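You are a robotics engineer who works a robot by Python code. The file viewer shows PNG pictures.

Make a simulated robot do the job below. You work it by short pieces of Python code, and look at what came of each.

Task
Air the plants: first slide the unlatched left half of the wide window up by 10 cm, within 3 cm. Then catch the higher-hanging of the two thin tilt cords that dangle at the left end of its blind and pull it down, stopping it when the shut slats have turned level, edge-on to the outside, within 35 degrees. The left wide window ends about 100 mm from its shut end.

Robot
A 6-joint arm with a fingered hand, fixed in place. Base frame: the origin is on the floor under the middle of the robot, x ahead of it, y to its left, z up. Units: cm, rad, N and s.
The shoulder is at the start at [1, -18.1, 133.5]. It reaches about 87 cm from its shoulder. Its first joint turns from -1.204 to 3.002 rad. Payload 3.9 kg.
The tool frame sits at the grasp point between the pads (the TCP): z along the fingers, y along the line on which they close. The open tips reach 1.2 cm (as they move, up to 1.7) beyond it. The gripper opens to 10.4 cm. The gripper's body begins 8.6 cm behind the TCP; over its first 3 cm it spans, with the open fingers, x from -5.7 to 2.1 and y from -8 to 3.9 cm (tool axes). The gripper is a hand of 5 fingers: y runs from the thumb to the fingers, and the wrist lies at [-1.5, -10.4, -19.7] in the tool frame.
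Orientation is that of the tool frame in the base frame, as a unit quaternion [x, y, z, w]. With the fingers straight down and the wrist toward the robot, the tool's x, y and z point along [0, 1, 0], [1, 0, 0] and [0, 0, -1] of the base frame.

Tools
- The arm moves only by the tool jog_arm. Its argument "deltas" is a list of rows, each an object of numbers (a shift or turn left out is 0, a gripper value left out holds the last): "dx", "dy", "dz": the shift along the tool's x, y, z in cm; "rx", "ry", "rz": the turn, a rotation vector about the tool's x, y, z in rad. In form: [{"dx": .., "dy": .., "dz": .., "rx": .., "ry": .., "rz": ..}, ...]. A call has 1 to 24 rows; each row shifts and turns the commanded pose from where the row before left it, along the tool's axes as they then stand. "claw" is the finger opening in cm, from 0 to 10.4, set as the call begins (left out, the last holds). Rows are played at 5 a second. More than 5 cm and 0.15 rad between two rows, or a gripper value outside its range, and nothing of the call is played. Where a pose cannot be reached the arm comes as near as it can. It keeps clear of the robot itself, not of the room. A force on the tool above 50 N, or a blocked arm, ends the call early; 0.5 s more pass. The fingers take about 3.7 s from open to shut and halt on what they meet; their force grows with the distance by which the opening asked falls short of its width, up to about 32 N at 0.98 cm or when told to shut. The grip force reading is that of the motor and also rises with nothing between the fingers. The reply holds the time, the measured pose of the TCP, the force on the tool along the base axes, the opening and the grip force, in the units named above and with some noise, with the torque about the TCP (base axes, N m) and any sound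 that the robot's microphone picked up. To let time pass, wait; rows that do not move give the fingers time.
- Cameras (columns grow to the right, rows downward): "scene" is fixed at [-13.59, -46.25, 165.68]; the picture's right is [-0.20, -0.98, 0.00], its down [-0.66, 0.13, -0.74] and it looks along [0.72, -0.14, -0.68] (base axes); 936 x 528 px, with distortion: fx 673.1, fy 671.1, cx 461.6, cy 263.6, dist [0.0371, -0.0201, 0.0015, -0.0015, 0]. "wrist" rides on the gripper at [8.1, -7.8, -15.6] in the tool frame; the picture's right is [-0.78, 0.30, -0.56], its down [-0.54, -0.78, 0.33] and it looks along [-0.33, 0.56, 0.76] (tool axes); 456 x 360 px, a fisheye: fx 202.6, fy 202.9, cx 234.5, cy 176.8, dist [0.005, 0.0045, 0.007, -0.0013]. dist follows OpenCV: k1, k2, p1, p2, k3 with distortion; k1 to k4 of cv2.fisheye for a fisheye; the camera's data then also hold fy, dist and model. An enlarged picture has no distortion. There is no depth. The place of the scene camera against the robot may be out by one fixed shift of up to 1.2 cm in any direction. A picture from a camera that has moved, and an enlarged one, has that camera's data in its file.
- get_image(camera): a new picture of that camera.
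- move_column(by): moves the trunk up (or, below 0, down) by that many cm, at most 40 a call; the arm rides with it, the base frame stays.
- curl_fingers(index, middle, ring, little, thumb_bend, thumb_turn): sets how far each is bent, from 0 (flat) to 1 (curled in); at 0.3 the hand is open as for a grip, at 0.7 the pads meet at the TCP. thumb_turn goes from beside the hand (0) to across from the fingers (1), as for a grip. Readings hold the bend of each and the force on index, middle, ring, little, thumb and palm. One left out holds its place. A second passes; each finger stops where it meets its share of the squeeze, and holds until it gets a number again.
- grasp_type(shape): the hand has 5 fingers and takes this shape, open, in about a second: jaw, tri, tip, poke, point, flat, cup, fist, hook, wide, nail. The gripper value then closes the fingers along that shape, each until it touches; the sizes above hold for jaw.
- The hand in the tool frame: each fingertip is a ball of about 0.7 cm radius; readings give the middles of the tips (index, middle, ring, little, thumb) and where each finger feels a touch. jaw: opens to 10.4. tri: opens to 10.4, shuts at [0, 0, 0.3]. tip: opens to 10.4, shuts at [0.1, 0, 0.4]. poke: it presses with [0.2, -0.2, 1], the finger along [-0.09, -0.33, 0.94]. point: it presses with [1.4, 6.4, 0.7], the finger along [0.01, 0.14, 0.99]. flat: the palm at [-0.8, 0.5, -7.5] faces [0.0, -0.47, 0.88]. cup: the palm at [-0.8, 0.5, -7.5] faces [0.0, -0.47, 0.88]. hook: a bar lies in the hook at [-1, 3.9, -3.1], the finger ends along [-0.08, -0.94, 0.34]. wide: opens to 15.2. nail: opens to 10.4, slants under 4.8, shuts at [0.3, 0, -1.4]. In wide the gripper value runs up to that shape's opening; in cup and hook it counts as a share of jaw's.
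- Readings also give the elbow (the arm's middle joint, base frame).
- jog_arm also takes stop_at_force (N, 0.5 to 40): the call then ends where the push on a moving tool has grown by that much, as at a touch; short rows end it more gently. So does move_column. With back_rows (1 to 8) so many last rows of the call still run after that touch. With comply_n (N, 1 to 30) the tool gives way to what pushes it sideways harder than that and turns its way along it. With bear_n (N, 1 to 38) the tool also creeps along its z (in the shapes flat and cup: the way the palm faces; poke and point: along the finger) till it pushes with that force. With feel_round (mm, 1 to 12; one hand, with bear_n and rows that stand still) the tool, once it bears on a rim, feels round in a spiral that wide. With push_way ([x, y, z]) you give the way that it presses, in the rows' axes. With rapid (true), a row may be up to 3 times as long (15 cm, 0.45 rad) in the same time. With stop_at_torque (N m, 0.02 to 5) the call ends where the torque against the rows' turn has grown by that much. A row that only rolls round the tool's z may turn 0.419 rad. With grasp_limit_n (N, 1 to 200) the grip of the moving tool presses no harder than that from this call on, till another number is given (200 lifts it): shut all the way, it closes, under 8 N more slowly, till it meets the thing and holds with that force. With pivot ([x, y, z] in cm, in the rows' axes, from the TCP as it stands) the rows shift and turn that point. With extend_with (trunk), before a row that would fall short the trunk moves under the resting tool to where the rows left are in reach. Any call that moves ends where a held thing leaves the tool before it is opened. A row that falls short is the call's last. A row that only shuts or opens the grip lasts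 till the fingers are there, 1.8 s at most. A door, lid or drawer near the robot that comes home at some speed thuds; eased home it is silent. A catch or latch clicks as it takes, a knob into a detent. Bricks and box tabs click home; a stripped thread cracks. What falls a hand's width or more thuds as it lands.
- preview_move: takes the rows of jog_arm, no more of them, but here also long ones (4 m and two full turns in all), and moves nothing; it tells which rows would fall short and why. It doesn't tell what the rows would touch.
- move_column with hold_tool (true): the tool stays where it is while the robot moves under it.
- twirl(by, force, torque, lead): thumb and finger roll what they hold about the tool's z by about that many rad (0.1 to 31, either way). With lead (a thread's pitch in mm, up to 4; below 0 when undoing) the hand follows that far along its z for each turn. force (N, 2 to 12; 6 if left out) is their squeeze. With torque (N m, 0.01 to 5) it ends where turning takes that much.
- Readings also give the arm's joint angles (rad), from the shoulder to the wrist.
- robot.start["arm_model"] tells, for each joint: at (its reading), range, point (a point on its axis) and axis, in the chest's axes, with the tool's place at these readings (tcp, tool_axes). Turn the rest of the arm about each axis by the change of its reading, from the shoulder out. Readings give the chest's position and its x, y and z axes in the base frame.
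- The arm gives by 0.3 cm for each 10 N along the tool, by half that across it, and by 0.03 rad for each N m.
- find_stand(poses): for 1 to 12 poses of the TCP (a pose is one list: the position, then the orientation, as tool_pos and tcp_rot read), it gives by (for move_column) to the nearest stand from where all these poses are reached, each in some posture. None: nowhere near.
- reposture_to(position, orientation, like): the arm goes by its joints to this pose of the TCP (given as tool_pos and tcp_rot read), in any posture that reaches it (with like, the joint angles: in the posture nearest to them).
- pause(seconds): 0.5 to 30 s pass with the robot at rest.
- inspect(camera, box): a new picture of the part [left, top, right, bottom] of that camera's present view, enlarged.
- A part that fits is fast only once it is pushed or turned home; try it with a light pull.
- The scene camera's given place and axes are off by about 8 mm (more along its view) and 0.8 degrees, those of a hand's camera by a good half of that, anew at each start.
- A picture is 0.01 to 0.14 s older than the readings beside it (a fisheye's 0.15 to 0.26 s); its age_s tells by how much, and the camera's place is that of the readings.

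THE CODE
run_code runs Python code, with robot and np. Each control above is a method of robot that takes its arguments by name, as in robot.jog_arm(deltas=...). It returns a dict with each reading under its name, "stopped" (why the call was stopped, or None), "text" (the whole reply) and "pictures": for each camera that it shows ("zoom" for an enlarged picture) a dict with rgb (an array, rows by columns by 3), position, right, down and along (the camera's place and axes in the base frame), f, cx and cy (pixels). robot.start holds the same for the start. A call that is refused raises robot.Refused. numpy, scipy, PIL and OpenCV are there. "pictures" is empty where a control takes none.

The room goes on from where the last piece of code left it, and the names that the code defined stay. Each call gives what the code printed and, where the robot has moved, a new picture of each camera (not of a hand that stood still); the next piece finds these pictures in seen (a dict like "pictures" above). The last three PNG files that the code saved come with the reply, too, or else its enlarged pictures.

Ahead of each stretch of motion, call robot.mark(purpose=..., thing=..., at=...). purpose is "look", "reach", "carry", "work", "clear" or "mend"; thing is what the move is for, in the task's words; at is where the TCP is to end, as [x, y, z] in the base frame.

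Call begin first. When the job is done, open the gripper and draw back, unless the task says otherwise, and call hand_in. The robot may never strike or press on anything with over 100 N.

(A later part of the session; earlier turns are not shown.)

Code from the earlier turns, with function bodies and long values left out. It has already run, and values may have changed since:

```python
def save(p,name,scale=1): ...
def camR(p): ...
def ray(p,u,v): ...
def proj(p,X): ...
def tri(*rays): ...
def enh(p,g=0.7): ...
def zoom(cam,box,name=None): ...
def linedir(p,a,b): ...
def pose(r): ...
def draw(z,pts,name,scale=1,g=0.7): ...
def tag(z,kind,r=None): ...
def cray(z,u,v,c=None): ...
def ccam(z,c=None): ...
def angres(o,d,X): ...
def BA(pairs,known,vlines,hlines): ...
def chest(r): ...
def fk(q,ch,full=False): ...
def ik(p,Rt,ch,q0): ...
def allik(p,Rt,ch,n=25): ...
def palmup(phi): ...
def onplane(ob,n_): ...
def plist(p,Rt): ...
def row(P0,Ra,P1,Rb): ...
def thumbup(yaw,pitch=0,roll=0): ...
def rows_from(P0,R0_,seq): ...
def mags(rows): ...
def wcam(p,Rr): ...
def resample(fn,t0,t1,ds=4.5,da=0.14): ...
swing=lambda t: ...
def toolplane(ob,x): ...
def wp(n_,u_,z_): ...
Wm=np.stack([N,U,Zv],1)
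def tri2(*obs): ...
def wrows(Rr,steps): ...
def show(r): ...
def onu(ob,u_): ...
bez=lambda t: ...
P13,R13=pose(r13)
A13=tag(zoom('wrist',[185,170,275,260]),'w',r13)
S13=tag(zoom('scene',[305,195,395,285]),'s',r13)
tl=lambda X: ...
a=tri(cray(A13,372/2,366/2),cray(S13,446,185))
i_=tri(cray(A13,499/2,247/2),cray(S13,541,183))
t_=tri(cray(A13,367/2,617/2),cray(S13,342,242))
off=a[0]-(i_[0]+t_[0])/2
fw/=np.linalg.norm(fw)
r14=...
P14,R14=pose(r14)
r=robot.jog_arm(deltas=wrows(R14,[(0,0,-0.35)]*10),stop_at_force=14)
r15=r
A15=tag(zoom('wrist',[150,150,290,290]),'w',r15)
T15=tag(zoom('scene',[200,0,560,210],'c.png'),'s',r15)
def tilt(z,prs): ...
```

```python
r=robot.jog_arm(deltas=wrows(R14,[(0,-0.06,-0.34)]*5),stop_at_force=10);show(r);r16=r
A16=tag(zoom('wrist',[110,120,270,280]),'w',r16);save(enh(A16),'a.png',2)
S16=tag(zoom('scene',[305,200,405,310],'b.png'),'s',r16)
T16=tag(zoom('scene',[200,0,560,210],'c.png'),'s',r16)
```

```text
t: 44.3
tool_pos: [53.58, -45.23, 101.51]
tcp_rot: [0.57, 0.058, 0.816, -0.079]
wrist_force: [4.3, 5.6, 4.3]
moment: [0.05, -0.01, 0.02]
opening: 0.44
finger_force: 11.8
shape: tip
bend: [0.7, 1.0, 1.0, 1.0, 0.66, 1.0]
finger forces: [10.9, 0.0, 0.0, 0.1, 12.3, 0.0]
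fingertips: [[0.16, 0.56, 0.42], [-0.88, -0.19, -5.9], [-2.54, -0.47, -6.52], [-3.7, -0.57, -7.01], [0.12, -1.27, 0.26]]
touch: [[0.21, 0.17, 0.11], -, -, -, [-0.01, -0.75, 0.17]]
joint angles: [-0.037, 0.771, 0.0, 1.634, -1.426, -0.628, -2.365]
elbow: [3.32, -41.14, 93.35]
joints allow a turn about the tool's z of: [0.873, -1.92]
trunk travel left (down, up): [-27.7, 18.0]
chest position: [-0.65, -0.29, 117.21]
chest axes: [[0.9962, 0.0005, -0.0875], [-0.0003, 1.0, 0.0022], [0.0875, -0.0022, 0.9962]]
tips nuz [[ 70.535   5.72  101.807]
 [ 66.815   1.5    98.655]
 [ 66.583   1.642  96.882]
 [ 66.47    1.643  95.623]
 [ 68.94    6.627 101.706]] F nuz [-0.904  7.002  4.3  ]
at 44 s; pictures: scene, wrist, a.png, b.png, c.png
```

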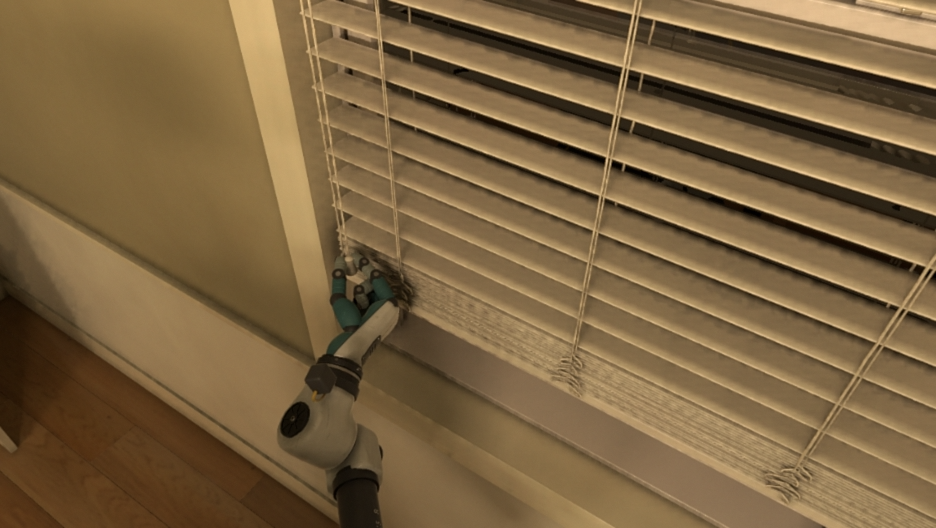

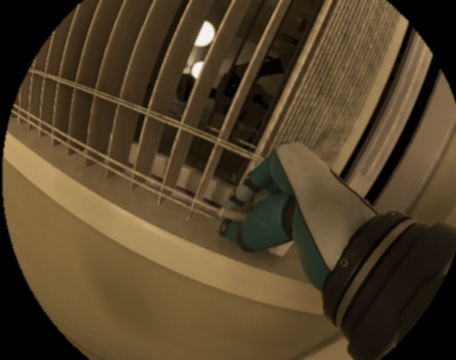

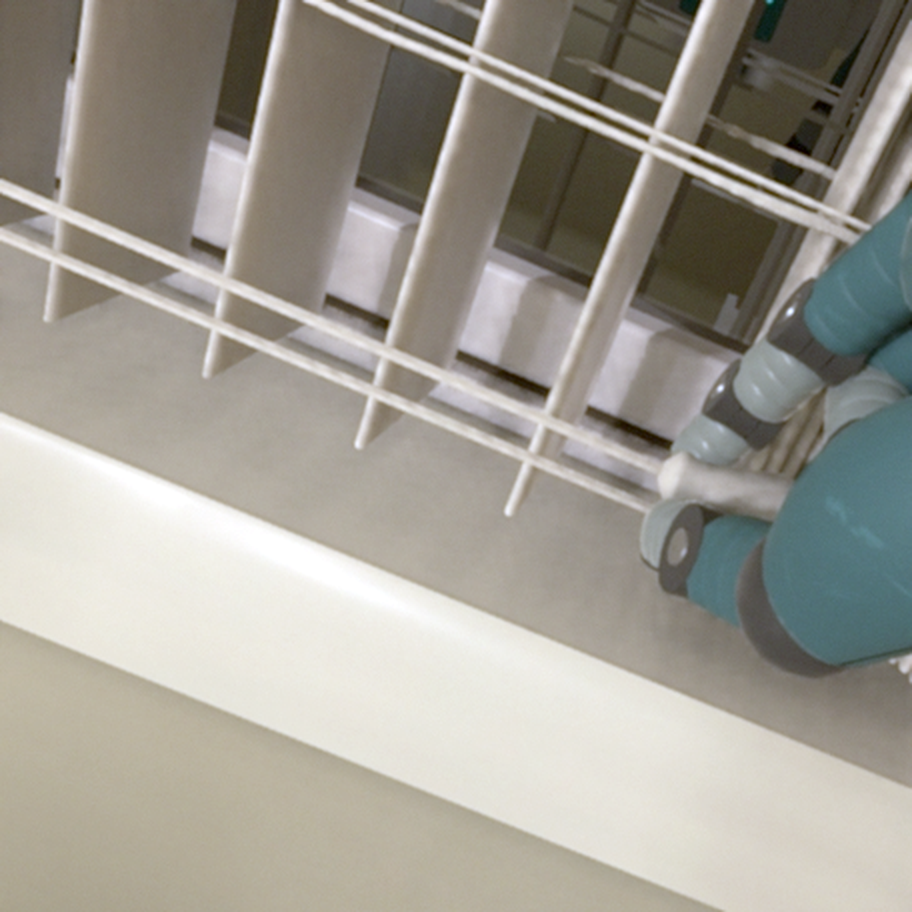

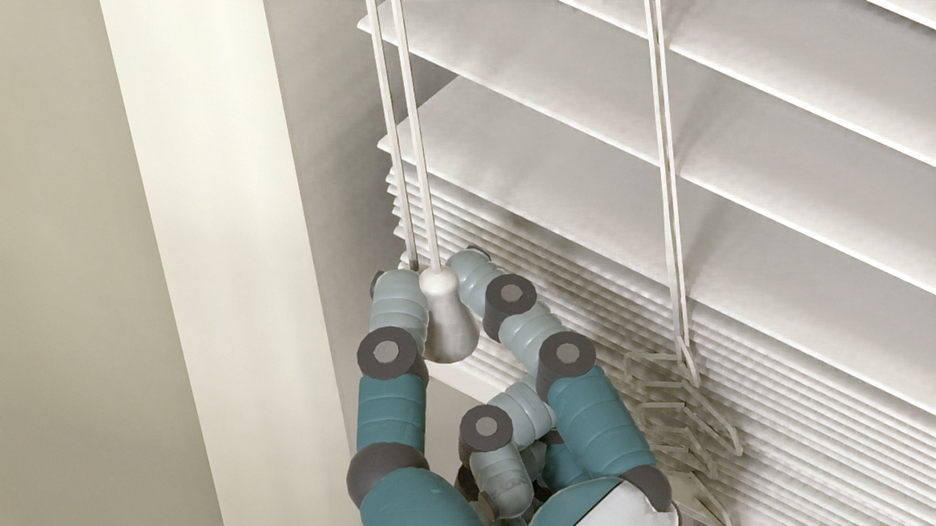

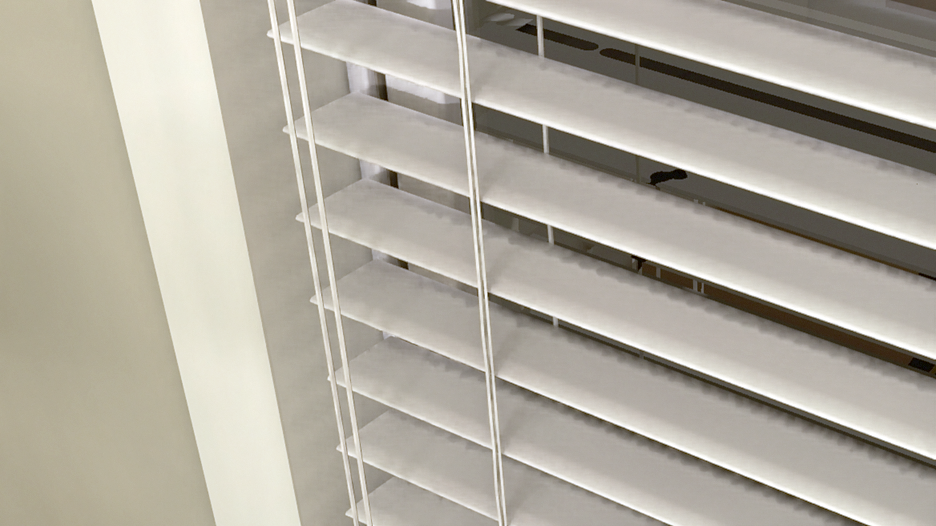

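```python
tilt(T16,(((283,129),(353,92)),((296,218),(364,178)),((310,300),(376,260))))
tilt(A16,(((207/2,376/2),(324/2,311/2)),((47/2,321/2),(190/2,262/2))))
P16,R16=pose(r16);ch=chest(r16);q=np.array(r16['joint angles'])
b=-(fw@Wm)
steps=[b*0.5+[0,0.2,0],b*0.9,b*1.2,b*1.3+[-0.3,0,0],(-1.5,-0.7,-0.2),(-1.8,-0.3,-0.4),(-1.8,0,-0.5),(-1.6,0,-0.5),(-1.2,0,-0.4),(-0.6,0,-0.2)]
p=P16.copy()
for st in steps:
    p=p+Wm@np.array(st);q,e=ik(p,R14,ch,q);print(p@Wm,q,round(e,2))
rows=wrows(R14,steps);pv=robot.preview_move(deltas=rows);print(pv['text'])
A_=onu((T16,296,218),11.75);B_=onu((T16,364,178),11.75)
if abs(A_[2]-B_[2])<0.7 and 'every row' in pv['text']:
    robot.mark(purpose='clear',thing='higher-hanging tilt cord',at=[float(v) for v in p])
    r=robot.jog_arm(deltas=[dict(dx=0)],claw=3.0);print(r['opening'],r['wrist_force'],r['finger forces'],r['stopped'])
    if r['opening']>2.4:
        r=robot.jog_arm(deltas=rows);show(r);r17=r
        T17=tag(zoom('scene',[200,0,560,330],'c.png'),'s',r17)
        A17=tag(zoom('wrist',[310,20,450,180]),'w',r17)
        L=np.array([[79.87,u,83.5] for u in (-25,-18,-10)]+[[81.1,u,80.95] for u in (-25,-18,-10)]+[[80.8,u,69.6] for u in (-25,-18,-10)])@Wm.T
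        draw(ccam(A17),L,'a.png',2)
```

```text
[ 73.632  11.75  128.092] [ 78.354  11.75  128.004] 4.72 1.1
[ 73.516  11.75  123.701] [ 78.316  11.75  123.642] 4.8 0.7
[ 73.531  11.75  119.275] [ 78.384  11.75  119.111] 4.86 1.9
[ 73.962  11.75  114.511] [ 79.188  11.75  114.02 ] 5.25 5.4
[ 73.498  11.75  118.652] [ 78.747  11.75  118.275] 5.26 4.1
[ 69.603   5.535 101.51 ] [-0.04   0.771  0.     1.626 -1.433 -0.633 -2.351] 0.0
[ 69.1     4.788 101.51 ] [-0.08   0.802  0.     1.649 -1.416 -0.662 -2.336] 0.0
[ 68.43    3.793 101.51 ] [-0.135  0.846  0.     1.679 -1.395 -0.705 -2.312] 0.0
[ 67.404   2.715 101.51 ] [-0.208  0.899  0.     1.72  -1.368 -0.765 -2.287] 0.0
[ 65.904   2.015 101.31 ] [-0.279  0.933  0.     1.769 -1.353 -0.826 -2.275] 0.0
[ 64.104   1.715 100.91 ] [-0.338  0.939  0.     1.817 -1.355 -0.875 -2.279] 0.0
[ 62.304   1.715 100.41 ] [-0.378  0.918  0.     1.858 -1.374 -0.904 -2.294] 0.0
[60.704  1.715 99.91 ] [-0.409  0.893  0.     1.89  -1.398 -0.922 -2.306] 0.0
[59.504  1.715 99.51 ] [-0.431  0.87   0.     1.911 -1.421 -0.931 -2.314] 0.0
[58.904  1.715 99.31 ] [-0.442  0.857  0.     1.922 -1.433 -0.935 -2.317] 0.0
every row is in reach
fingertips at the last pose, as now bent (base frame): [[43.0, -41.1, 99.5], [37.4, -41.3, 96.3], [37.3, -41.1, 94.5], [37.3, -41.0, 93.2], [42.6, -39.2, 99.3]]
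3.03 [0.9, 0.1, 0.0] [0.0, 0.1, 0.0, 0.0, 0.1, 0.0] None
t: 49.9
tool_pos: [42.54, -40.46, 99.27]
tcp_rot: [0.571, 0.056, 0.815, -0.079]
wrist_force: [0.2, -0.5, 0.4]
moment: [0.0, 0.01, -0.02]
opening: 3.02
finger_force: 0.1
shape: tip
bend: [0.57, 0.93, 0.95, 0.96, 0.58, 1.0]
finger forces: [0.0, 0.0, 0.0, 0.1, 0.0, 0.0]
fingertips: [[-0.03, 2.24, 0.38], [-0.95, -0.46, -4.71], [-2.48, -0.6, -5.59], [-3.53, -0.79, -6.21], [-0.01, -2.29, 0.29]]
joint angles: [-0.461, 0.866, 0.0, 1.941, -1.426, -0.951, -2.325]
elbow: [-5.46, -43.24, 97.24]
joints allow a turn about the tool's z of: [0.349, -1.92]
trunk travel left (down, up): [-27.7, 18.0]
chest position: [-0.74, -0.52, 117.15]
chest axes: [[0.9963, 0.0003, -0.0862], [0.0, 1.0, 0.0035], [0.0862, -0.0035, 0.9963]]
tips nuz [[60.755  0.392 99.374]
 [56.019 -1.804 96.769]
 [55.734 -1.98  95.03 ]
 [55.452 -2.06  93.831]
 [56.949  2.851 99.357]] F nuz [ 0.495 -0.213  0.4  ]
at 50 s; pictures: scene, wrist, c.png, a.png
```

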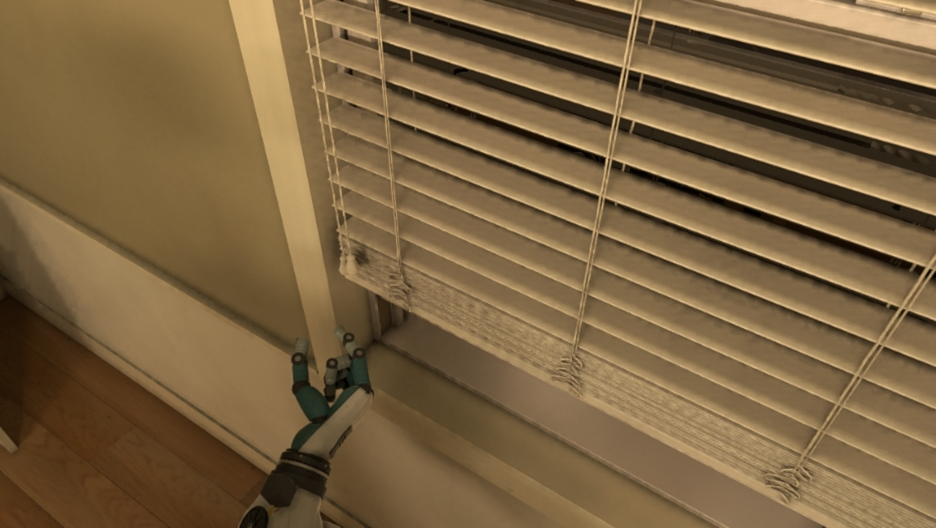

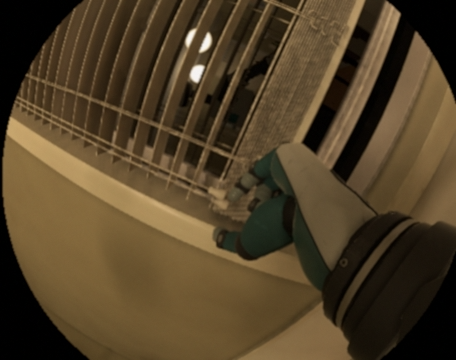

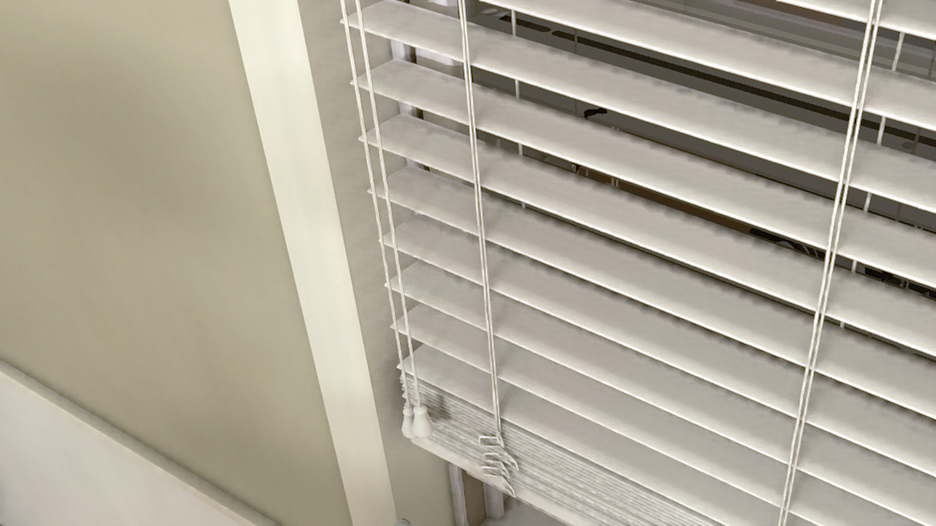

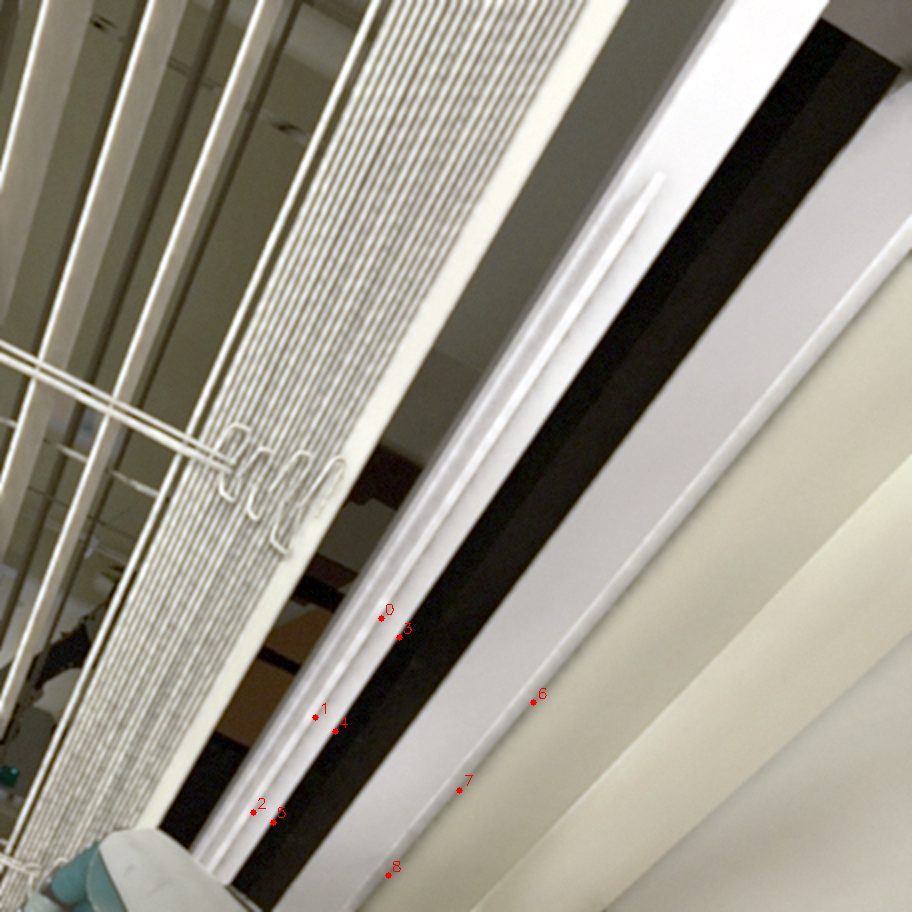

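```python
r=robot.jog_arm(deltas=[dict(dx=0)]*2,claw=10.4);show(r)
tilt(T17,(((350,82),(395,58)),((359,139),(402,113))))
```

```text
t: 51.5
tool_pos: [42.55, -40.46, 99.27]
tcp_rot: [0.571, 0.056, 0.815, -0.079]
wrist_force: [-0.6, -0.3, 0.6]
mean force: [0.0, -0.14, 0.31]
moment: [-0.05, -0.01, -0.02]
opening: 9.83
finger_force: 0.1
shape: tip
bend: [0.3, 0.93, 0.95, 0.96, 0.34, 0.98]
finger forces: [0.1, 0.1, 0.0, 0.0, 0.0, 0.1]
fingertips: [[0.1, 5.77, 0.3], [-0.92, -0.36, -4.73], [-2.48, -0.6, -5.59], [-3.53, -0.79, -6.21], [-0.04, -6.05, 0.07]]
joint angles: [-0.461, 0.867, 0.0, 1.941, -1.426, -0.951, -2.325]
elbow: [-5.44, -43.39, 97.34]
joints allow a turn about the tool's z of: [0.349, -1.92]
trunk travel left (down, up): [-27.7, 18.0]
chest position: [-0.74, -0.52, 117.15]
chest axes: [[0.9963, 0.0003, -0.0862], [0.0, 1.0, 0.0035], [0.0862, -0.0035, 0.9963]]
tips nuz [[63.621 -1.674 99.473]
 [56.093 -1.877 96.79 ]
 [55.741 -1.972 95.03 ]
 [55.459 -2.053 93.831]
 [53.729  4.798 99.25 ]] F nuz [-0.214 -0.636  0.6  ]
[ 73.612  11.75  128.104] [ 78.386  11.75  128.031] 4.78 0.9
[ 73.56   11.75  123.653] [ 78.346  11.75  123.647] 4.79 0.1
at 52 s; pictures: scene, wrist
```

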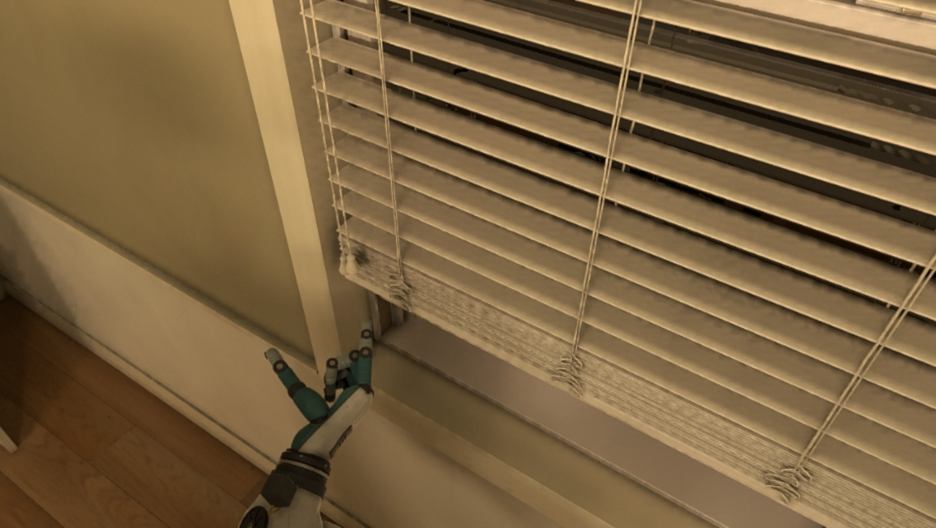

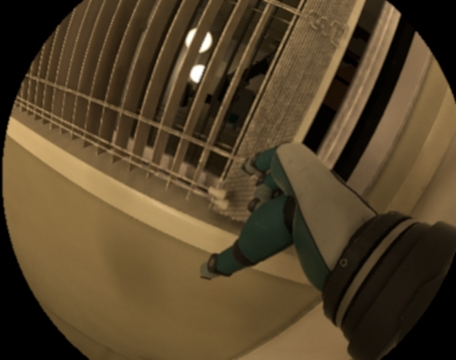

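Request:
hand_in()

```text
Handed in.
```

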